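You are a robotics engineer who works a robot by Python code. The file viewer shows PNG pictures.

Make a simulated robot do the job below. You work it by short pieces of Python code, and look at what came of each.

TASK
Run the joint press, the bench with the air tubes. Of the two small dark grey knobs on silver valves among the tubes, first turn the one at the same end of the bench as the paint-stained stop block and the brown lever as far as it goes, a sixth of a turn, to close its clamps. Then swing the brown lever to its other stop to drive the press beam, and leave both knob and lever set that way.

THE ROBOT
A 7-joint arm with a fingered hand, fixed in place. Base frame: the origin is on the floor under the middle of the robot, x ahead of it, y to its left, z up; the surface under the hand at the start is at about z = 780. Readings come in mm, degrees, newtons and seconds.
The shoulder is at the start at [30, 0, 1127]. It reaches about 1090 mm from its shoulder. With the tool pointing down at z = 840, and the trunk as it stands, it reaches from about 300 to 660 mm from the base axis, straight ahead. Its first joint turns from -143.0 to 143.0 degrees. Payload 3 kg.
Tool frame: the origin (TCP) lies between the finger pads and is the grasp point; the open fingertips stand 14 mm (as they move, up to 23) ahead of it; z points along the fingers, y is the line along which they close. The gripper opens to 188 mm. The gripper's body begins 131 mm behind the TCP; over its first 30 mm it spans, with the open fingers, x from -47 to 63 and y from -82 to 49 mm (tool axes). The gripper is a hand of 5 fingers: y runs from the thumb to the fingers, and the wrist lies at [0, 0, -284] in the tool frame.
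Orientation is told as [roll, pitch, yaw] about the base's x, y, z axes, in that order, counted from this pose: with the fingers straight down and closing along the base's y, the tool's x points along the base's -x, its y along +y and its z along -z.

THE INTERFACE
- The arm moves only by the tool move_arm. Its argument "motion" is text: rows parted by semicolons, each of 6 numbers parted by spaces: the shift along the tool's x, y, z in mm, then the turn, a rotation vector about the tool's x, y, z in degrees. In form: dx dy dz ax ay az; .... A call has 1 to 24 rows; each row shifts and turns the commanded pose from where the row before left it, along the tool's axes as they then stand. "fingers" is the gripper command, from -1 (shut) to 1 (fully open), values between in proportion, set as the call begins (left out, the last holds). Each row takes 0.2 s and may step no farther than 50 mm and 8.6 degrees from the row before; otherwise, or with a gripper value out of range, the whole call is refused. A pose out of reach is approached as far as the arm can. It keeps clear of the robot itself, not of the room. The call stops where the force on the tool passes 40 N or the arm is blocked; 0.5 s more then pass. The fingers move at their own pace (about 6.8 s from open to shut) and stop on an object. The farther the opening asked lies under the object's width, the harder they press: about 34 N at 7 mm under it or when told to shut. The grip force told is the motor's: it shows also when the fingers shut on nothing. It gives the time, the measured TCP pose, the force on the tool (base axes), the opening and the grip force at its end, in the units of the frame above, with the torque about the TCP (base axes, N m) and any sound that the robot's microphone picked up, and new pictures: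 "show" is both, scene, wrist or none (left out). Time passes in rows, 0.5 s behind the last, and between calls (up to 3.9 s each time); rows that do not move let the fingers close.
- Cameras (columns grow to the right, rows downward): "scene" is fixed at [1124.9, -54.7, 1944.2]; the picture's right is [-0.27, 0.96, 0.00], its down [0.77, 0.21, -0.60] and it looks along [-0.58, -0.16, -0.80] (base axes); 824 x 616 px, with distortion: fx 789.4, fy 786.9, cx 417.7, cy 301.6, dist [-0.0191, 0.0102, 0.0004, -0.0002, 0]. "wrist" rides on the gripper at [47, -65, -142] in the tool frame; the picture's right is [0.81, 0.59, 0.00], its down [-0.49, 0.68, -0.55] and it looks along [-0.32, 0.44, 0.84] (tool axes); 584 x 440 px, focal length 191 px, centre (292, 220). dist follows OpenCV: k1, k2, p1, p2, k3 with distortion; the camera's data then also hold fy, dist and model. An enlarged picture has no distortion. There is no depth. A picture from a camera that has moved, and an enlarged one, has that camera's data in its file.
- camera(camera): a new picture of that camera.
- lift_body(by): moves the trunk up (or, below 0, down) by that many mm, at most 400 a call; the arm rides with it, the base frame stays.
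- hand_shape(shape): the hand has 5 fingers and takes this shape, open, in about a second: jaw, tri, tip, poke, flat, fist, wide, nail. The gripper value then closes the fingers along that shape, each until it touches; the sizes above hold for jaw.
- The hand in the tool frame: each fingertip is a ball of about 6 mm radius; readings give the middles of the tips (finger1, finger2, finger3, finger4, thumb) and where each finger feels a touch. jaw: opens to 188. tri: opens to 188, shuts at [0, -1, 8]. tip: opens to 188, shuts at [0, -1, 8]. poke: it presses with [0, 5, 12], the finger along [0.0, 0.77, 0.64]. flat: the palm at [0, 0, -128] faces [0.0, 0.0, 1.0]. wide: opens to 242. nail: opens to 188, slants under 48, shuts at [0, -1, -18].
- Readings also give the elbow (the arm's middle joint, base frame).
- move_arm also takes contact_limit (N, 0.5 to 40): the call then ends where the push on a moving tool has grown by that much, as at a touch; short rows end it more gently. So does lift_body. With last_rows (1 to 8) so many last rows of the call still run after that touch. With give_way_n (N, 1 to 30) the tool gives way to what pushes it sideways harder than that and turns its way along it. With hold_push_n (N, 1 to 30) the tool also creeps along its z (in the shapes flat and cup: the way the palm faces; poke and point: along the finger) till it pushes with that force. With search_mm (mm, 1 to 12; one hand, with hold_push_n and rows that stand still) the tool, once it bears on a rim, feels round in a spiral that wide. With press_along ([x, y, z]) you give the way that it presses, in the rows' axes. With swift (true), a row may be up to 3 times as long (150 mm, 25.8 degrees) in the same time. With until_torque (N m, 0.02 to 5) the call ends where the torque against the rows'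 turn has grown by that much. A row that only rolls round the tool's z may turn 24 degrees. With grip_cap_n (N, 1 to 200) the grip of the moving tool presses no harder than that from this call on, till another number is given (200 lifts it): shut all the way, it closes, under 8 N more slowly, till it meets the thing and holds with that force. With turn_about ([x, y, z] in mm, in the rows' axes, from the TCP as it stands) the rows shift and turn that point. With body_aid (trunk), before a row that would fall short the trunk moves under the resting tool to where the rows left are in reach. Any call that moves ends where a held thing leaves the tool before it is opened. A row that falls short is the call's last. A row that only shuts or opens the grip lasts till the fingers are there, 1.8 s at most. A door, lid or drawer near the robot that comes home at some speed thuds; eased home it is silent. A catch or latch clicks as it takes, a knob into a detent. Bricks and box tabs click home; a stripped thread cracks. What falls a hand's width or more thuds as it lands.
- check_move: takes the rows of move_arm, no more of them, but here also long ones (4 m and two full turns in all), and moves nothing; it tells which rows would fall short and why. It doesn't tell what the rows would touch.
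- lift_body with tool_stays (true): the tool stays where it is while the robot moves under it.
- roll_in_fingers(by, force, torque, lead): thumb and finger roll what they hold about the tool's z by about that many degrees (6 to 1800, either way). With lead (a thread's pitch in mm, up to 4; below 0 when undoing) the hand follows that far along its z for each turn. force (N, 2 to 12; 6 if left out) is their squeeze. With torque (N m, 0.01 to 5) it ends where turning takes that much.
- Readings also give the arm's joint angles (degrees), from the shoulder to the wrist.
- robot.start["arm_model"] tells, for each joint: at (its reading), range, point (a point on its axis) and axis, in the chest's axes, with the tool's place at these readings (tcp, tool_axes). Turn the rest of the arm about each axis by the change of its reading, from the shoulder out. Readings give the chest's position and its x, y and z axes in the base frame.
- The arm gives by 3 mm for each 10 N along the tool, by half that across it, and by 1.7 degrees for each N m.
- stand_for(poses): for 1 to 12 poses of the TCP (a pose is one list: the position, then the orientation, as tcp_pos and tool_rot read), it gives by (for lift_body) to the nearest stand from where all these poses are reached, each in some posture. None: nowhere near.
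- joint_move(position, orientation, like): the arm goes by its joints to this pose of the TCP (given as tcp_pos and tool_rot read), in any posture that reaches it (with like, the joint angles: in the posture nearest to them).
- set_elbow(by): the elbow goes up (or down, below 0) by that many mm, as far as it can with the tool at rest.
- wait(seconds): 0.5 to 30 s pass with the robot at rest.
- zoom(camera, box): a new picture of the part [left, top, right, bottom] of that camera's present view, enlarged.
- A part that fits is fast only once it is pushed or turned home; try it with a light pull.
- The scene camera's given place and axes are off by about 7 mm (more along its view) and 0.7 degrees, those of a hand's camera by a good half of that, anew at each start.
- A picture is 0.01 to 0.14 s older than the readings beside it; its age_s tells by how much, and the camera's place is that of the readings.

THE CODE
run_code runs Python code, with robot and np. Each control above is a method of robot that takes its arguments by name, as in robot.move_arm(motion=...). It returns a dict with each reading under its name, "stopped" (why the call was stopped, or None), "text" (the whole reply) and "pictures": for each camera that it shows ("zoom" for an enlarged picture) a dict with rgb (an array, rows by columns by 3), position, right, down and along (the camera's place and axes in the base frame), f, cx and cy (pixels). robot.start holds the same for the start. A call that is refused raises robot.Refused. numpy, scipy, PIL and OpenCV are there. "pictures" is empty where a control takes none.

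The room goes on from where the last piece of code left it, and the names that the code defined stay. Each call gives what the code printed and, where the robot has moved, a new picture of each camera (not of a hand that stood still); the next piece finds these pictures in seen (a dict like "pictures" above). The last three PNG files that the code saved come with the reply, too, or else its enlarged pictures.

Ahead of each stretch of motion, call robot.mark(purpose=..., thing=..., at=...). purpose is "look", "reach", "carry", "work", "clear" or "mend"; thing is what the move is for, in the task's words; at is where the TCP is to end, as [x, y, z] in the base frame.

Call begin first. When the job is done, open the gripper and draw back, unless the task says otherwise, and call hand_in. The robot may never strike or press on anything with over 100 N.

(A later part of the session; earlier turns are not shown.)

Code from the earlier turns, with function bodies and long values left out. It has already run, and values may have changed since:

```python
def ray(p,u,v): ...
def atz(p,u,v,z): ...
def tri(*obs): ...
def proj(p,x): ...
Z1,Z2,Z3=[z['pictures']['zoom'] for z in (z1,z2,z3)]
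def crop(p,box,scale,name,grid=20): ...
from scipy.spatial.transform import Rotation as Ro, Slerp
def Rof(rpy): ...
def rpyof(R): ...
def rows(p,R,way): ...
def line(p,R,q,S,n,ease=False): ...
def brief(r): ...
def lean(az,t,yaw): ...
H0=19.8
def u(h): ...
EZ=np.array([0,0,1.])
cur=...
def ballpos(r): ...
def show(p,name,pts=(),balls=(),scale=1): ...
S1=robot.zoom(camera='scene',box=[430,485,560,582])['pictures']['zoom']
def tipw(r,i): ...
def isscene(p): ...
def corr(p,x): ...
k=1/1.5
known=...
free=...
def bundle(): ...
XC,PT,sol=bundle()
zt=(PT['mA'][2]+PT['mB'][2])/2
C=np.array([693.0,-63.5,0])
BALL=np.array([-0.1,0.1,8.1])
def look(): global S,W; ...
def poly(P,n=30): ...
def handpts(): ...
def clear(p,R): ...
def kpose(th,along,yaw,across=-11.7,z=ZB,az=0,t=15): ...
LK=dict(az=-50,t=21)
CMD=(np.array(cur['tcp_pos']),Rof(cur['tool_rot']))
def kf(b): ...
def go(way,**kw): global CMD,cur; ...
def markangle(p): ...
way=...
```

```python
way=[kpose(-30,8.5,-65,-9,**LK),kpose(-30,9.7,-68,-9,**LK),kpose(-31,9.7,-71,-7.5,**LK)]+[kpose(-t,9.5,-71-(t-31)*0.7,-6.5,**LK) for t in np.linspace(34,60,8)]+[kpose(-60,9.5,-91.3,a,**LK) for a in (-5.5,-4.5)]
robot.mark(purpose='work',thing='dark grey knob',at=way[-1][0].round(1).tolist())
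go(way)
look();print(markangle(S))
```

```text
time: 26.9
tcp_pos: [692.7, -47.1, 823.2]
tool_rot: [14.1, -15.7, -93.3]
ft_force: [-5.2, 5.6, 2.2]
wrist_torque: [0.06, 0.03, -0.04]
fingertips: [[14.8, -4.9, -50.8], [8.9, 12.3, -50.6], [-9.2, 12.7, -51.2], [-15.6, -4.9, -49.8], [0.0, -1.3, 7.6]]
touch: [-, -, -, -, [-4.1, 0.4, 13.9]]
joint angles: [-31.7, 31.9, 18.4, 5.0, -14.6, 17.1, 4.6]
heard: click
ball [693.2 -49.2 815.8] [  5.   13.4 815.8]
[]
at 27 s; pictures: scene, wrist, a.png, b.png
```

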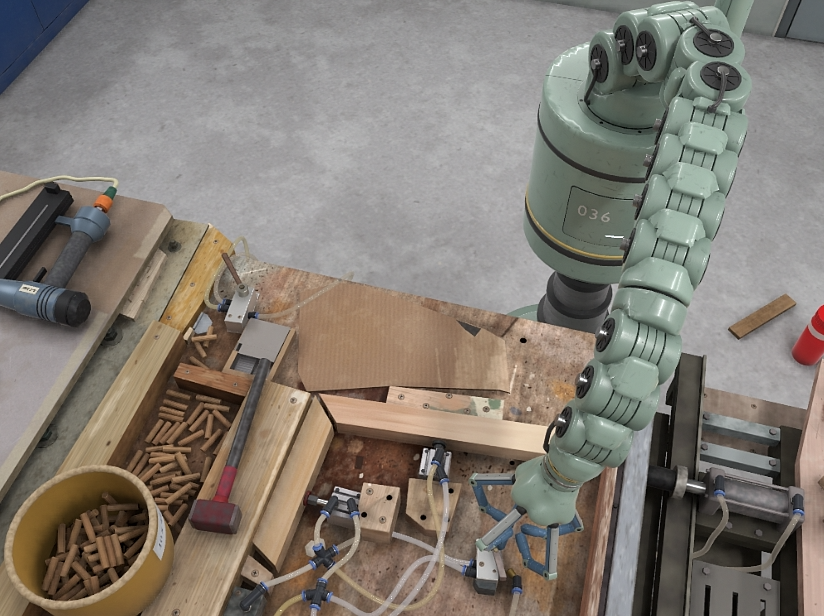

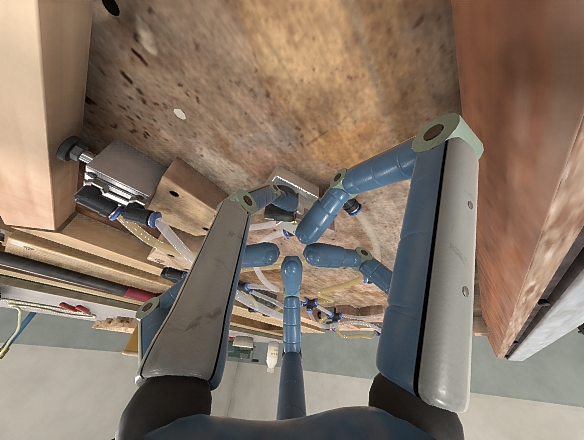

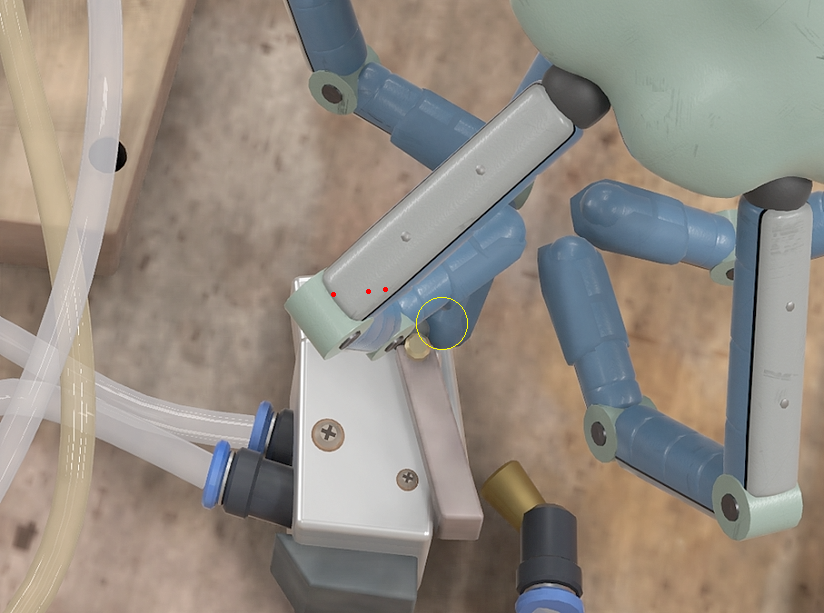

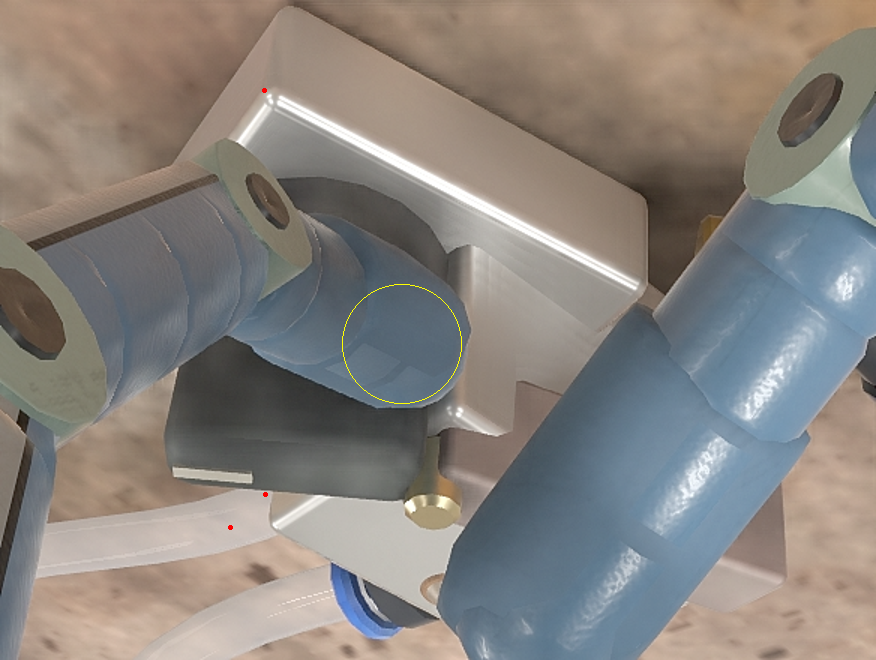

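```python
Wc=corr(W,XC)
def hd(a,b): d=b-a; return np.degrees(np.arctan2(d[1],d[0]))
a=atz(Wc,173*k,472*k,zt);b=atz(Wc,252*k,478*k,zt);print(a,b,hd(b,a))
print('bar edge',hd(atz(Wc,395*k,500*k,zt),atz(Wc,200*k,487*k,zt)))
print('plate edge',hd(atz(Wc,270*k,97*k,794.5),atz(Wc,640*k,287*k,794.5)))
Z2c=corr(Z2,XC)
print('foot',atz(Z2c,288,538,782),atz(Z2c,364,547,782),atz(Z2c,465,322,783))
for zz in (820,830,835,840,850,860,870):
    print(zz,'hub',atz(Z2c,369,292,zz).round(0),'tip',atz(Z2c,268,105,zz).round(0),'topcorner',atz(Z2c,272,477,zz).round(0),atz(Z2c,364,489,zz).round(0),atz(Z2c,434,295,zz).round(0))
L1=robot.zoom(camera='scene',box=[190,240,290,340])['pictures']['zoom'];show(L1,'a.png')
```

```text
[686.87460442 -72.98450939 826.63941038] [691.99903056 -66.64305487 826.63941038] -128.94111316330623
bar edge -128.01333803989976
plate edge 20.525883234910292
foot [ 425.37551849 -603.89711218  782.        ] [ 422.04379689 -578.69448155  782.        ] [ 327.85772271 -582.34385758  783.        ]
820 hub [ 350. -601.  820.] tip [ 284. -666.  820.] topcorner [ 428. -601.  820.] [ 424. -571.  820.] [ 345. -580.  820.]
830 hub [ 357. -596.  830.] tip [ 292. -660.  830.] topcorner [ 434. -596.  830.] [ 430. -566.  830.] [ 352. -575.  830.]
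835 hub [ 360. -593.  835.] tip [ 295. -658.  835.] topcorner [ 437. -593.  835.] [ 433. -564.  835.] [ 356. -573.  835.]
840 hub [ 364. -591.  840.] tip [ 299. -655.  840.] topcorner [ 440. -591.  840.] [ 436. -561.  840.] [ 359. -570.  840.]
850 hub [ 370. -586.  850.] tip [ 307. -650.  850.] topcorner [ 446. -586.  850.] [ 443. -557.  850.] [ 366. -566.  850.]
860 hub [ 377. -581.  860.] tip [ 314. -644.  860.] topcorner [ 452. -581.  860.] [ 449. -552.  860.] [ 373. -561.  860.]
870 hub [ 384. -576.  870.] tip [ 321. -639.  870.] topcorner [ 458. -576.  870.] [ 455. -548.  870.] [ 380. -556.  870.]
at 27 s; pictures: a.png
```

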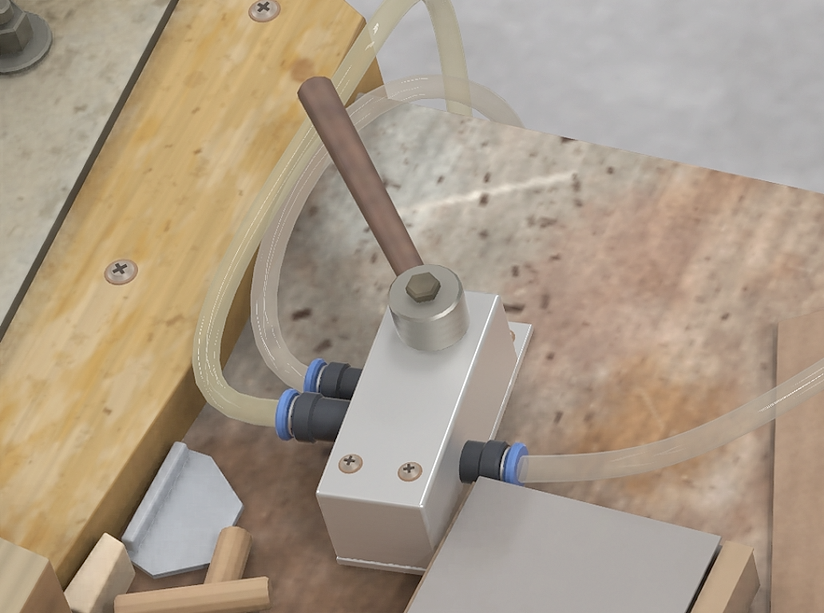

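```python
from scipy.interpolate import PchipInterpolator
def spline(pts,Ra,Rb,steps,r0=0.0):
    pts=np.array(pts,float);s=np.r_[0,np.cumsum(np.linalg.norm(np.diff(pts,axis=0),axis=1))];f=PchipInterpolator(s/s[-1],pts)
    ts=np.cumsum(steps)/np.sum(steps);sl=Slerp([0,1],Ro.from_matrix([Ra,Rb]));out=[]
    for t in ts:
        R=sl(float(np.clip((t-r0)/(1-r0),0,1))).as_matrix();out.append((f(min(t,1))-R@BALL,R))
    return out
b0=CMD[0]+CMD[1]@BALL
RL=lean(-62,16,-60)
wayA=[(CMD[0]+d,CMD[1]) for d in np.array([[-6,5,2],[-11,8,18],[-20,6,50]])]
way=spline([b0+[-20,6,50],[625,-105,940],[505,-340,970],[385,-550,945],[325,-638,895]],CMD[1],RL,[40]+[45]*14+[38,28,15])
print(robot.check_move(motion=rows(*CMD,wayA+way))['text'],[float(clear(*w)) for w in (wayA+way)[:9]])
print(max(np.linalg.norm(way[i+1][0]-way[i][0]) for i in range(len(way)-1)))
```

```text
every row is in reach
fingertips at the last pose, as now bent (base frame): [[305.0, -611.0, 946.0], [324.0, -607.0, 948.0], [332.0, -622.0, 953.0], [320.0, -636.0, 954.0], [323.0, -636.0, 894.0]] [42.6, 51.8, 68.1, 68.6, 77.0, 85.8, 101.8, 126.1, 155.7]
46.64451173311263
at 27 s; pictures: scene, wrist
```

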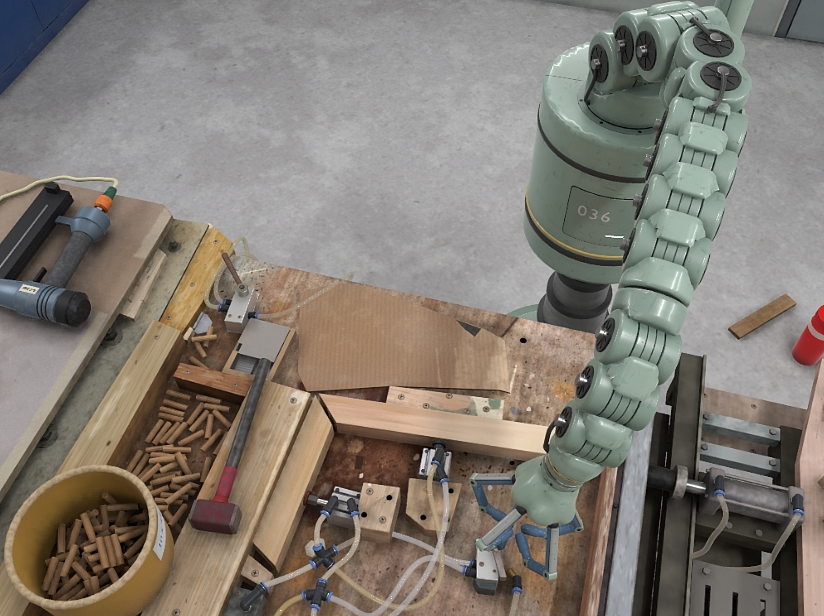

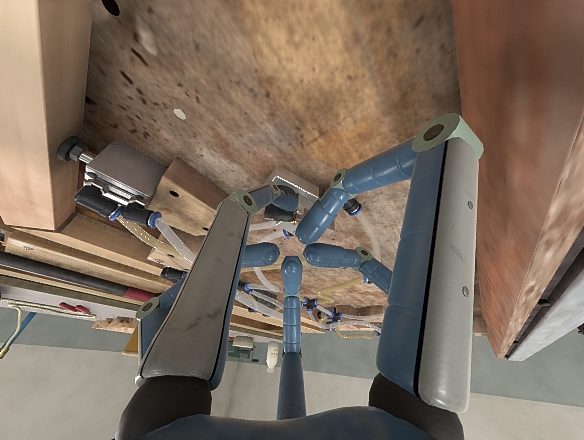

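```python
way=spline([b0+[-20,6,50],[625,-105,940],[505,-340,970],[385,-560,948],[327,-649,897]],CMD[1],RL,[40]+[45]*14+[38,28,15])
robot.mark(purpose='clear',thing='dark grey knob',at=wayA[-1][0].round(1).tolist())
go(wayA)
if not cur['stopped']:
    robot.mark(purpose='reach',thing='brown lever',at=way[-1][0].round(1).tolist())
    go(way)
SK=robot.zoom(camera='scene',box=[440,515,560,605])['pictures']['zoom'];print(markangle(SK));show(SK,'a.png')
WL=robot.zoom(camera='wrist',box=[210,120,390,255])['pictures']['zoom'];show(corr(WL,XC),'b.png',[],[ballpos(cur)],1.5)
SL=robot.zoom(camera='scene',box=[150,190,330,340])['pictures']['zoom'];show(corr(SL,XC),'c.png',[],[ballpos(cur)])
```

```text
time: 28.0
tcp_pos: [674.3, -45.8, 875.6]
tool_rot: [14.5, -15.7, -93.4]
ft_force: [-0.5, 0.7, 0.2]
wrist_torque: [0.0, -0.01, -0.01]
fingertips: [[14.8, -4.9, -50.8], [8.9, 12.3, -50.6], [-9.2, 12.7, -51.2], [-15.6, -4.9, -49.8], [-0.7, -0.1, 7.9]]
joint angles: [-39.5, 27.7, 24.4, 7.9, -25.0, 16.3, 5.9]
ball [676.  -48.7 868.4] [-11.   19.7 868.4]
time: 32.1
tcp_pos: [326.5, -643.3, 903.2]
tool_rot: [-0.2, -16.0, -60.4]
ft_force: [0.1, 0.2, -0.1]
wrist_torque: [0.0, -0.01, -0.02]
fingertips: [[14.8, -4.9, -50.8], [8.9, 12.3, -50.6], [-9.2, 12.7, -51.2], [-15.6, -4.9, -49.8], [-0.7, -0.1, 7.9]]
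joint angles: [40.7, 30.3, 17.4, 2.2, 4.9, 21.7, -106.5]
ball [ 327.8 -645.8  895.8] [-540.9 -424.2  895.8]
[([688.06, -69.65], -130.4, 277)]
at 32 s; pictures: scene, wrist, a.png, b.png, c.png
```

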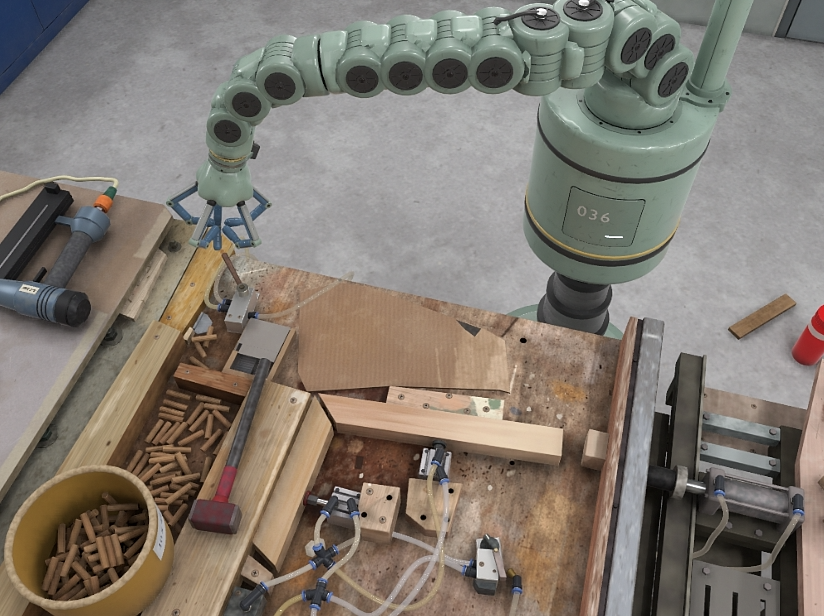

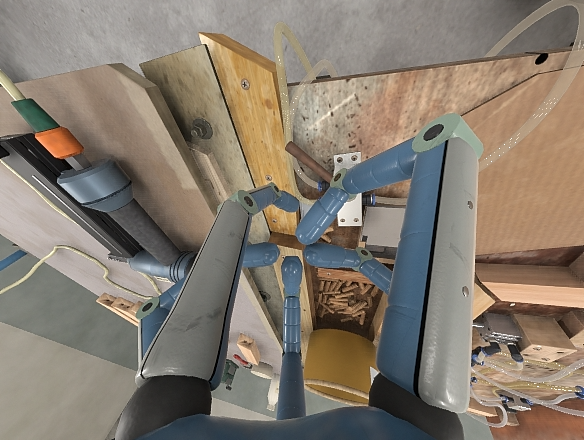

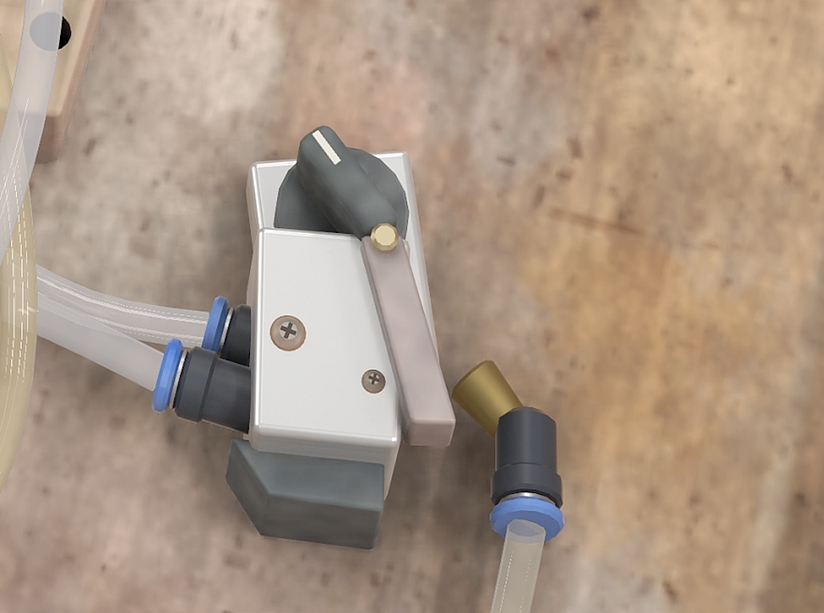

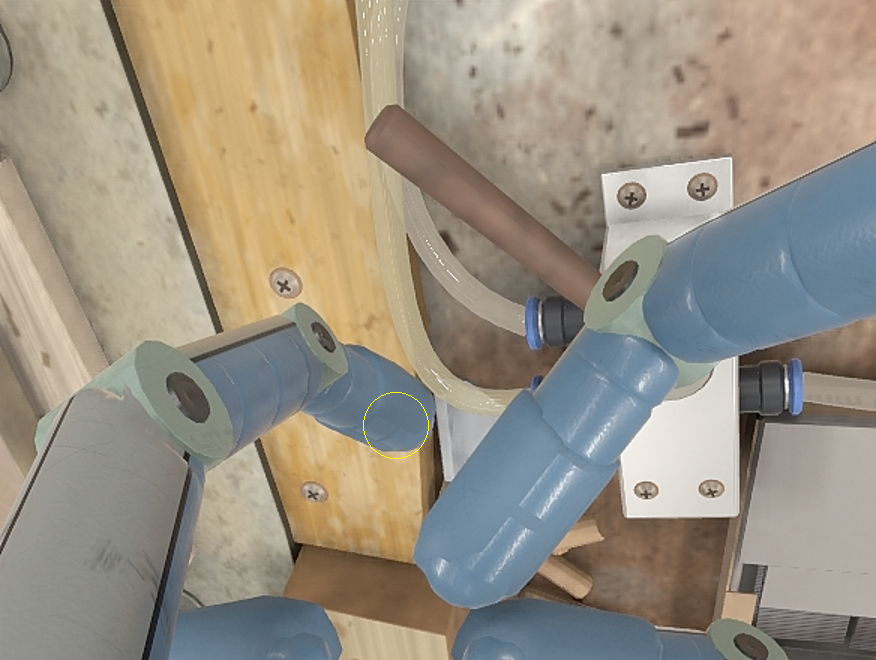

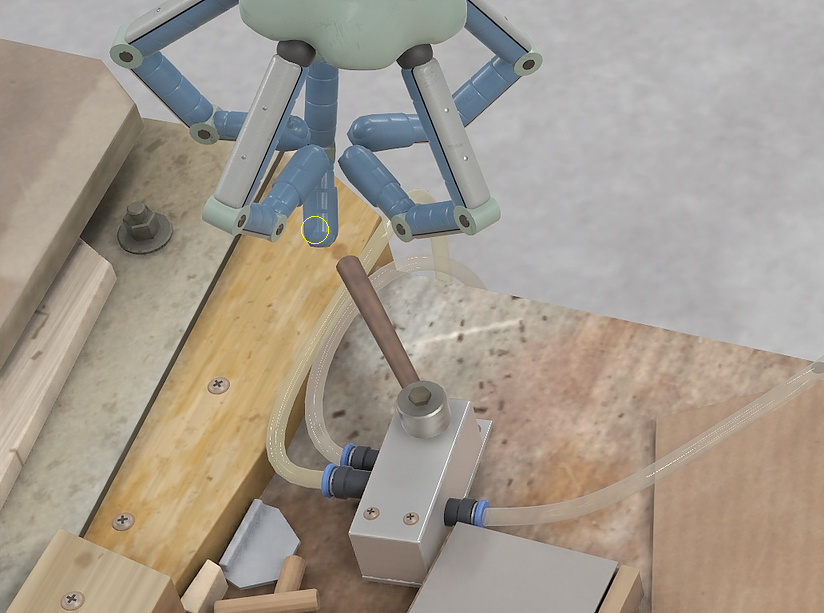

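```python
known.append((SL,320,231,ballpos(cur),1))
free.update({'v1':[(L1,350,462),(WL,646*k,490*k)],'v2':[(L1,410,470),(WL,711*k,489*k)],'pl1':[(SL,218,385),(WL,285*k,283*k)],'pl2':[(SL,123,521),(WL,314*k,492*k)],
 'plate':[(L1,532,323),(WL,732*k,158*k)],'vc1':[(L1,317,493),(WL,625*k,517*k)],'vc2':[(L1,422,506),(WL,739*k,516*k)],'tip':[(L1,314,85),(WL,382*k,127*k)]})
XC0=XC.copy();PT0=PT
XL,PL,sol=bundle()
for n in ('v1','v2','pl1','pl2','plate','vc1','vc2','tip'): print(n,PL[n].round(1))
L1c=corr(L1,XL);WLc=corr(WL,XL)
rod=poly([(382*k,127*k),(620*k,312*k)],200)
RP=[]
for a,b in [(335,127),(360,177),(385,227),(405,266)]:
    best=min((tri((L1c,a,b),(WLc,c,d)) for c,d in rod),key=lambda t:t[1][0]);print('rod',best);RP.append(best[0])
yt=poly(np.array([(381,0),(382,90),(386,200),(398,290),(415,350),(445,390),(500,403)])*k)
for a,b in [(350,70),(290,145),(245,210),(215,290),(205,360),(230,405)]:
    best=min((tri((L1c,a,b),(WLc,c,d)) for c,d in yt),key=lambda t:t[1][0]);print('yellow',best)
zv=PL['vc1'][2]
print('hub base',atz(L1c,431,321,zv))
for zz in (835,840,845,850): print(zz,atz(L1c,425,292,zz).round(1))
```

```text
cost 7.436176827041618 136 cam [ 2.86 -4.02 -1.63  0.15 -0.18 -0.15 -0.07 -0.93 -0.47  0.04 -0.08 -0.14]
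v1 [ 411.2 -600.7  814.6]
v2 [ 409.2 -582.7  814.7]
pl1 [ 352.9 -706.   798.4]
pl2 [ 434.9 -712.9  798.3]
plate [ 326.5 -584.5  781.6]
vc1 [ 423.4 -606.1  813.4]
vc2 [ 419.8 -574.3  814. ]
tip [ 295.6 -659.4  835.3]
rod (array([ 307.2, -648. ,  832.5]), [0.0, 0.0])
rod (array([ 321.1, -634.4,  829.3]), [0.0, 0.0])
rod (array([ 334.9, -620.8,  826.3]), [0.0, 0.0])
rod (array([ 345.7, -610. ,  824.3]), [0.0, 0.0])
yellow (array([ 274.9, -660.3,  819.3]), [0.2, 0.2])
yellow (array([ 310.1, -663.8,  822.4]), [0.0, 0.0])
yellow (array([ 345.4, -659.8,  833.9]), [0.0, 0.0])
yellow (array([ 362.2, -666. ,  813.5]), [0.5, 0.5])
yellow (array([ 360.3, -680.3,  771.9]), [0.0, 0.0])
yellow (array([ 338.2, -695. ,  715.2]), [0.1, 0.1])
hub base [ 355.54798647 -599.45398839  813.40681851]
835 [ 360.6 -595.1  835. ]
840 [ 364.  -592.6  840. ]
845 [ 367.4 -590.2  845. ]
850 [ 370.8 -587.8  850. ]
at 32 s; pictures: none, as the robot has not moved
```

```python
HUB=np.array([357,-598.7,0]);HL=224.7
def lpose(th,off=11,r=54,z=826.5):
    h=HL-th;R=lean(-62,16,-25-0.6*max(th,0));b=HUB+r*u(h)+off*u(h+90)+EZ*z
    return b-R@BALL,R
CMD=(np.array(cur['tcp_pos']),Rof(cur['tool_rot']))
pA,RA=lpose(0,18,z=842)
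way=line(*CMD,pA,RA,5)+[lpose(0,17,z=832),lpose(0,15.5)]
print(robot.check_move(motion=rows(*CMD,way+[lpose(t) for t in (0,20,40,60,80,100)]))['text'])
robot.mark(purpose='reach',thing='brown lever',at=way[-1][0].round(1).tolist())
go(way)
def lookL():
    global WL2,SL2
    WL2=robot.zoom(camera='wrist',box=[210,130,370,250])['pictures']['zoom'];show(corr(WL2,XL),'b.png',[PL['tip'],HUB+EZ*830],[ballpos(cur)],1.5)
    SL2=robot.zoom(camera='scene',box=[170,215,320,330])['pictures']['zoom'];show(corr(SL2,XL),'c.png',[PL['tip'],HUB+EZ*830],[ballpos(cur)])
lookL()
```

```text
every row is in reach
fingertips at the last pose, as now bent (base frame): [[302.0, -534.0, 879.0], [320.0, -537.0, 882.0], [321.0, -555.0, 887.0], [304.0, -563.0, 886.0], [315.0, -562.0, 827.0]]
time: 33.9
tcp_pos: [326.1, -647.2, 833.5]
tool_rot: [-9.8, -12.8, -24.0]
ft_force: [-0.9, 1.1, 0.5]
wrist_torque: [-0.01, 0.0, 0.0]
fingertips: [[14.8, -4.9, -50.8], [8.9, 12.3, -50.6], [-9.2, 12.7, -51.2], [-15.6, -4.9, -49.8], [-0.7, -0.1, 7.9]]
joint angles: [49.7, 32.8, 11.0, 2.2, 6.6, 19.3, -138.8]
ball [ 327.7 -649.5  826.1] [-542.2 -427.6  826.1]
at 34 s; pictures: scene, wrist, b.png, c.png
```

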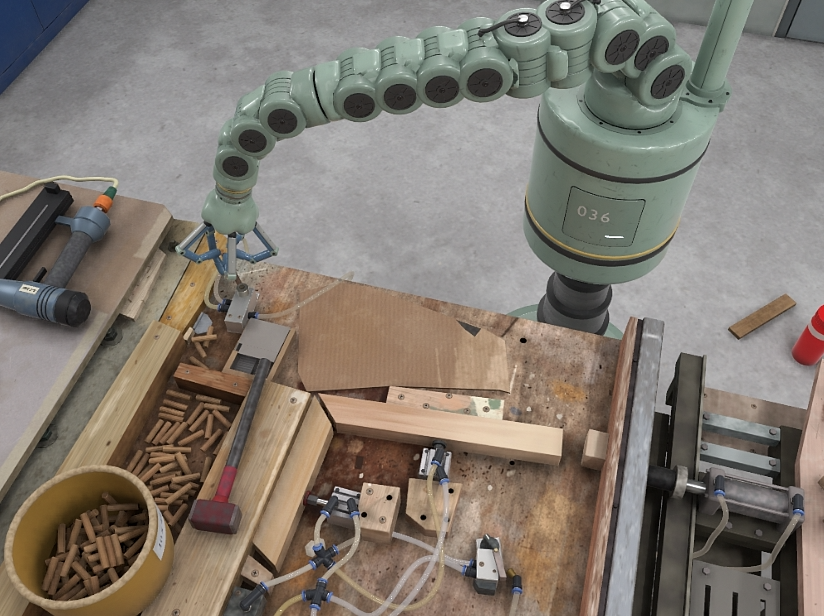

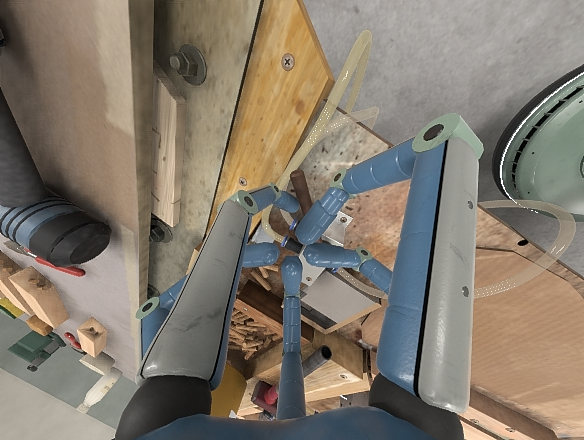

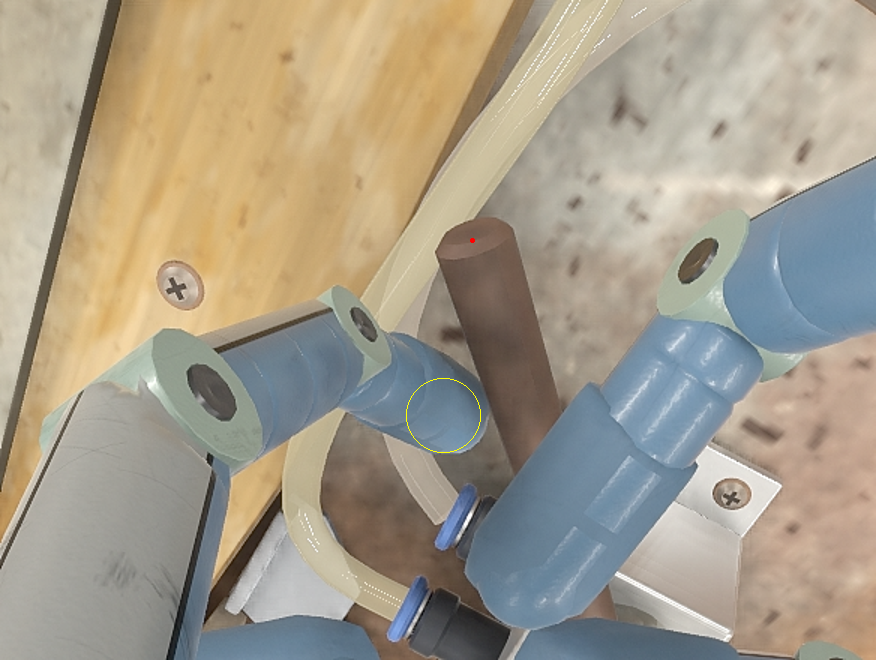

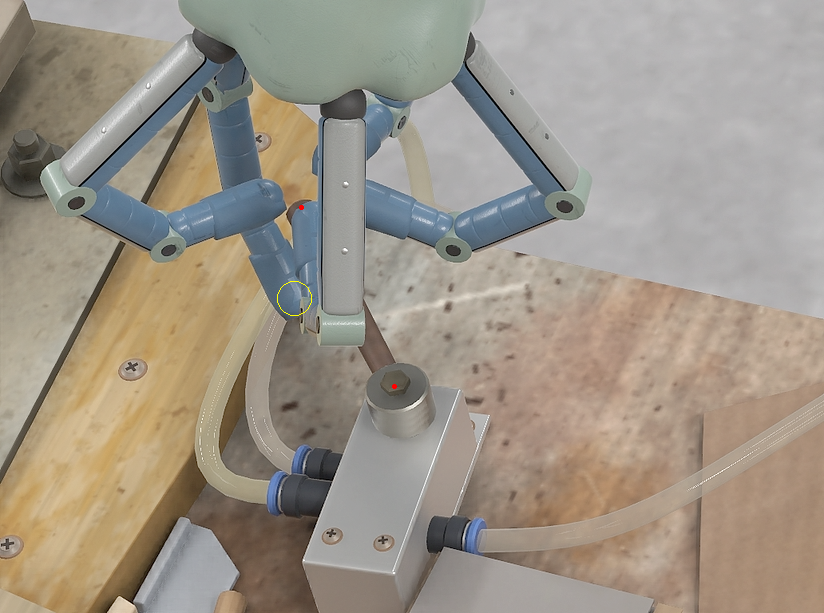

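```python
way=[lpose(0,13),lpose(0,11),lpose(2),lpose(5)]+[lpose(t) for t in np.arange(9,86,4)]
robot.mark(purpose='work',thing='brown lever',at=way[-1][0].round(1).tolist())
go(way,contact_limit=13)
def lf(b):
    d=b-HUB;rr=np.hypot(*d[:2]);return dict(r=round(rr,1),th=round(HL-(np.degrees(np.arctan2(d[1],d[0]))%360)+np.degrees(np.arcsin(10.5/rr)),1),z=round(b[2],1))
print(lf(ballpos(cur)))
lookL()
```

```text
time: 38.6
tcp_pos: [298.9, -596.6, 834.6]
tool_rot: [0.4, -16.4, -63.5]
ft_force: [-1.0, -7.1, -3.2]
wrist_torque: [-0.04, -0.02, 0.0]
fingertips: [[14.8, -4.9, -50.8], [8.9, 12.3, -50.6], [-9.2, 12.7, -51.2], [-15.6, -4.9, -49.8], [-0.5, -1.5, 9.2]]
touch: [-, -, -, -, [3.0, -4.9, 2.7]]
joint angles: [36.9, 27.9, 21.3, 9.8, 1.0, 13.3, -107.2]
heard: click
stopped in row 21: the force on the tool changed by as much as was asked; the commanded pose now lies on the row's line, as far along as the tool got
ball [ 299.  -600.   825.9] [-552.4 -371.3  825.9]
{'r': np.float64(58.0), 'th': np.float64(53.8), 'z': np.float64(825.9)}
at 39 s; pictures: scene, wrist, b.png, c.png
```

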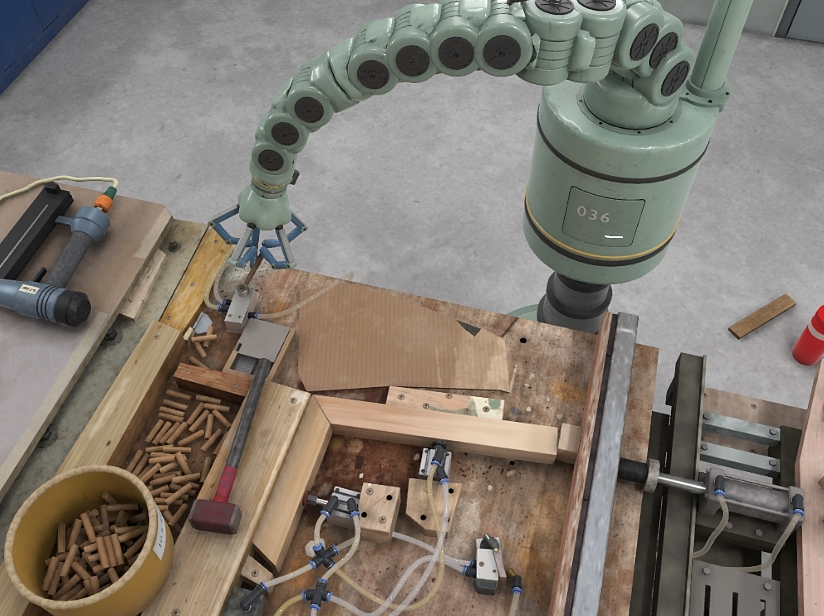

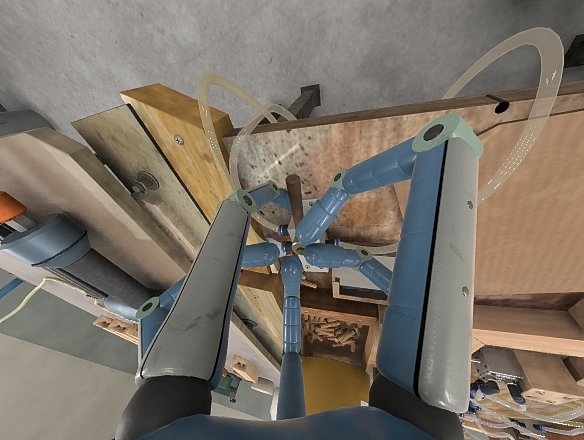

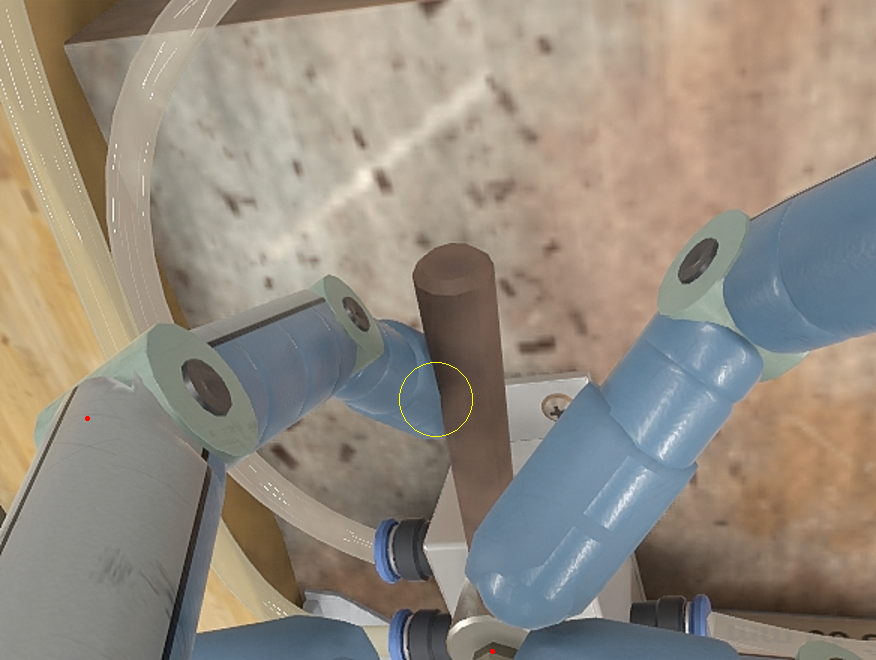

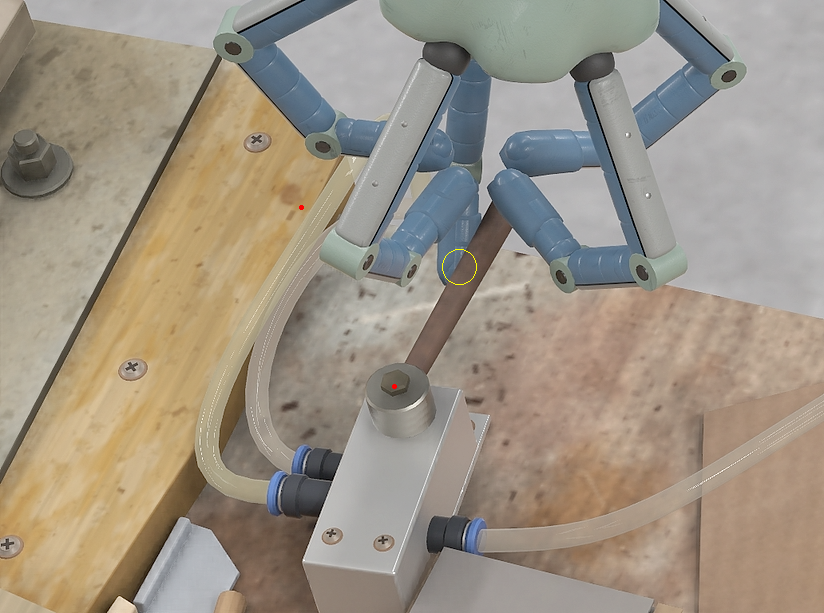

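```python
p,R=CMD
way=[(p+d,R) for d in np.array([[0,-8,0],[0,-14,4],[0,-15,22],[-2,-10,58],[-7,0,100],[-12,10,138],[-15,15,160]])]
robot.mark(purpose='clear',thing='brown lever',at=way[-1][0].round(1).tolist())
go(way,fingers=1)
if not cur['stopped']:
    cur=robot.hand_shape(shape='jaw');brief(cur)
SK=robot.zoom(camera='scene',box=[440,515,560,605])['pictures']['zoom'];print(markangle(SK));show(SK,'a.png')
L3=robot.zoom(camera='scene',box=[190,240,290,340])['pictures']['zoom'];show(corr(L3,XL),'b.png',[HUB+86.3*u(HL-t)+EZ*835.3 for t in (0,40,45,50,55,60)])
show(robot.zoom(camera='scene',box=[280,330,740,616])['pictures']['zoom'],'c.png')
```

```text
time: 40.5
tcp_pos: [288.4, -579.4, 994.9]
tool_rot: [0.4, -16.5, -63.6]
ft_force: [0.1, 0.2, 1.1]
wrist_torque: [-0.04, 0.0, 0.01]
fingertips: [[14.8, -4.9, -50.8], [8.9, 12.3, -50.6], [-9.2, 12.7, -51.2], [-15.6, -4.9, -49.8], [0.3, 0.4, 7.6]]
joint angles: [28.3, 18.6, 28.8, 10.9, -28.1, 17.7, -96.7]
ball [ 289.6 -580.9  987.5] [-554.8 -350.2  987.5]
stopped None
time 41.4
tcp_pos [287.7, -580.0, 995.2]
tool_rot [0.3, -16.3, -63.4]
ft_force [0.4, -0.7, 0.5]
wrist_torque [-0.03, -0.02, 0.03]
gripper_width 171.7
grasp_force 0.1
fingertips [[93.8, -31.6, 7.9], [57.4, 80.0, 8.0], [-57.6, 80.1, 7.7], [-94.7, -30.4, 6.9], [-0.6, -99.6, 7.4]]
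joint angles [28.4, 18.6, 28.7, 10.9, -28.1, 17.8, -96.8]
[([688.06, -69.65], -130.4, 277)]
at 42 s; pictures: scene, wrist, a.png, b.png, c.png
```

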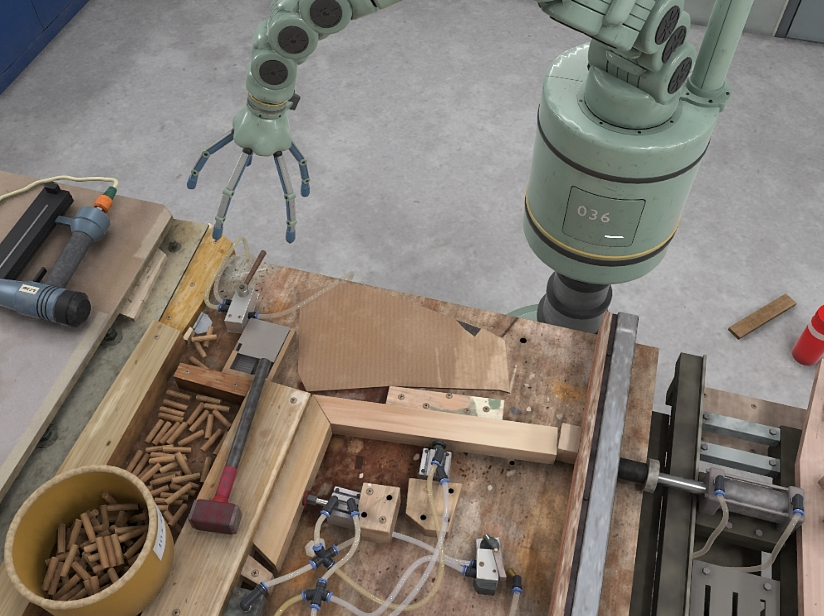

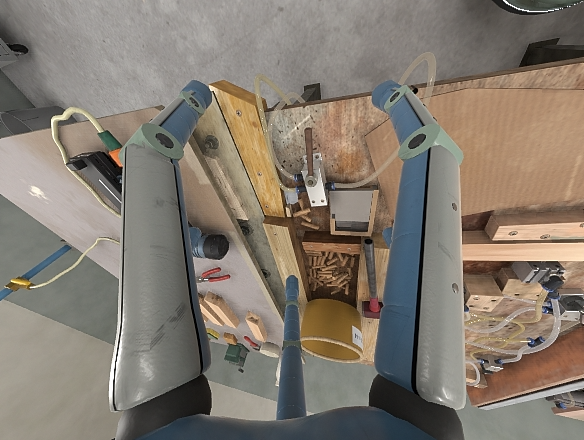

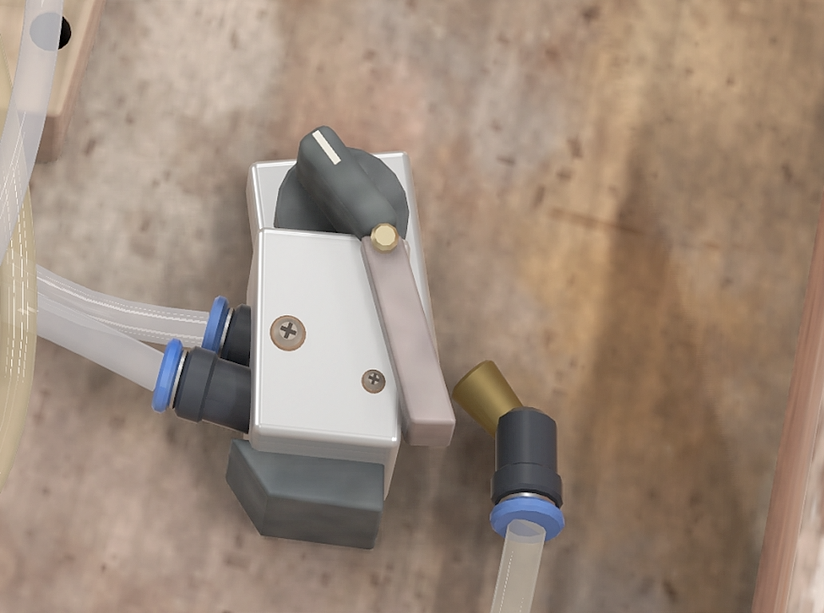

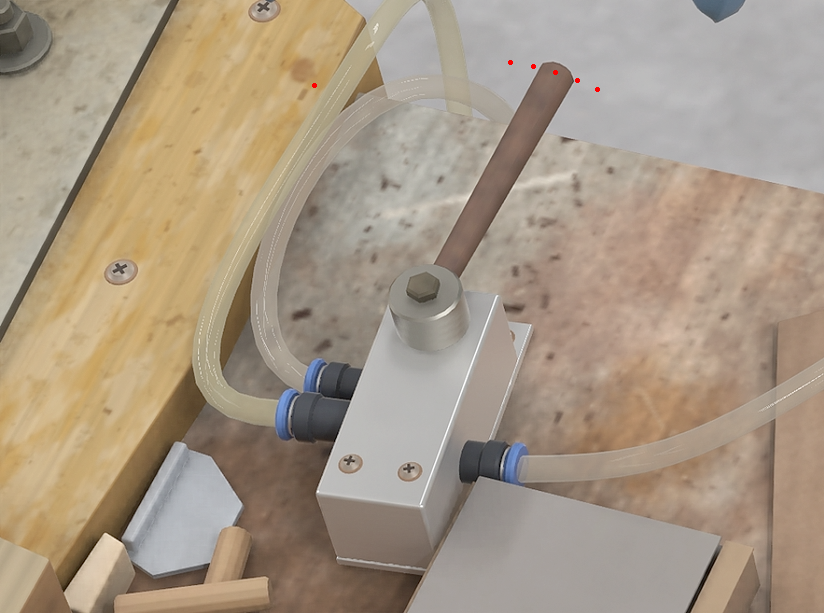

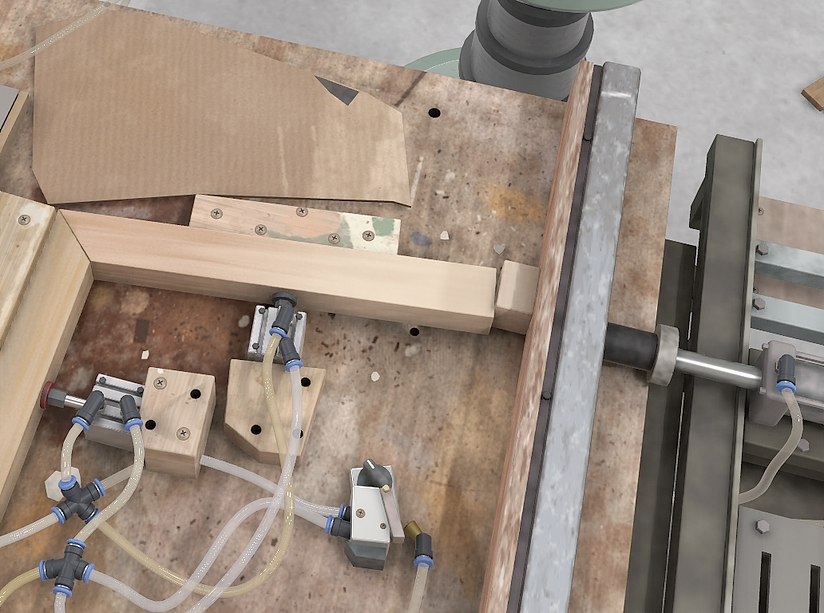

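Request:
hand_in()

```text
Handed in.
```

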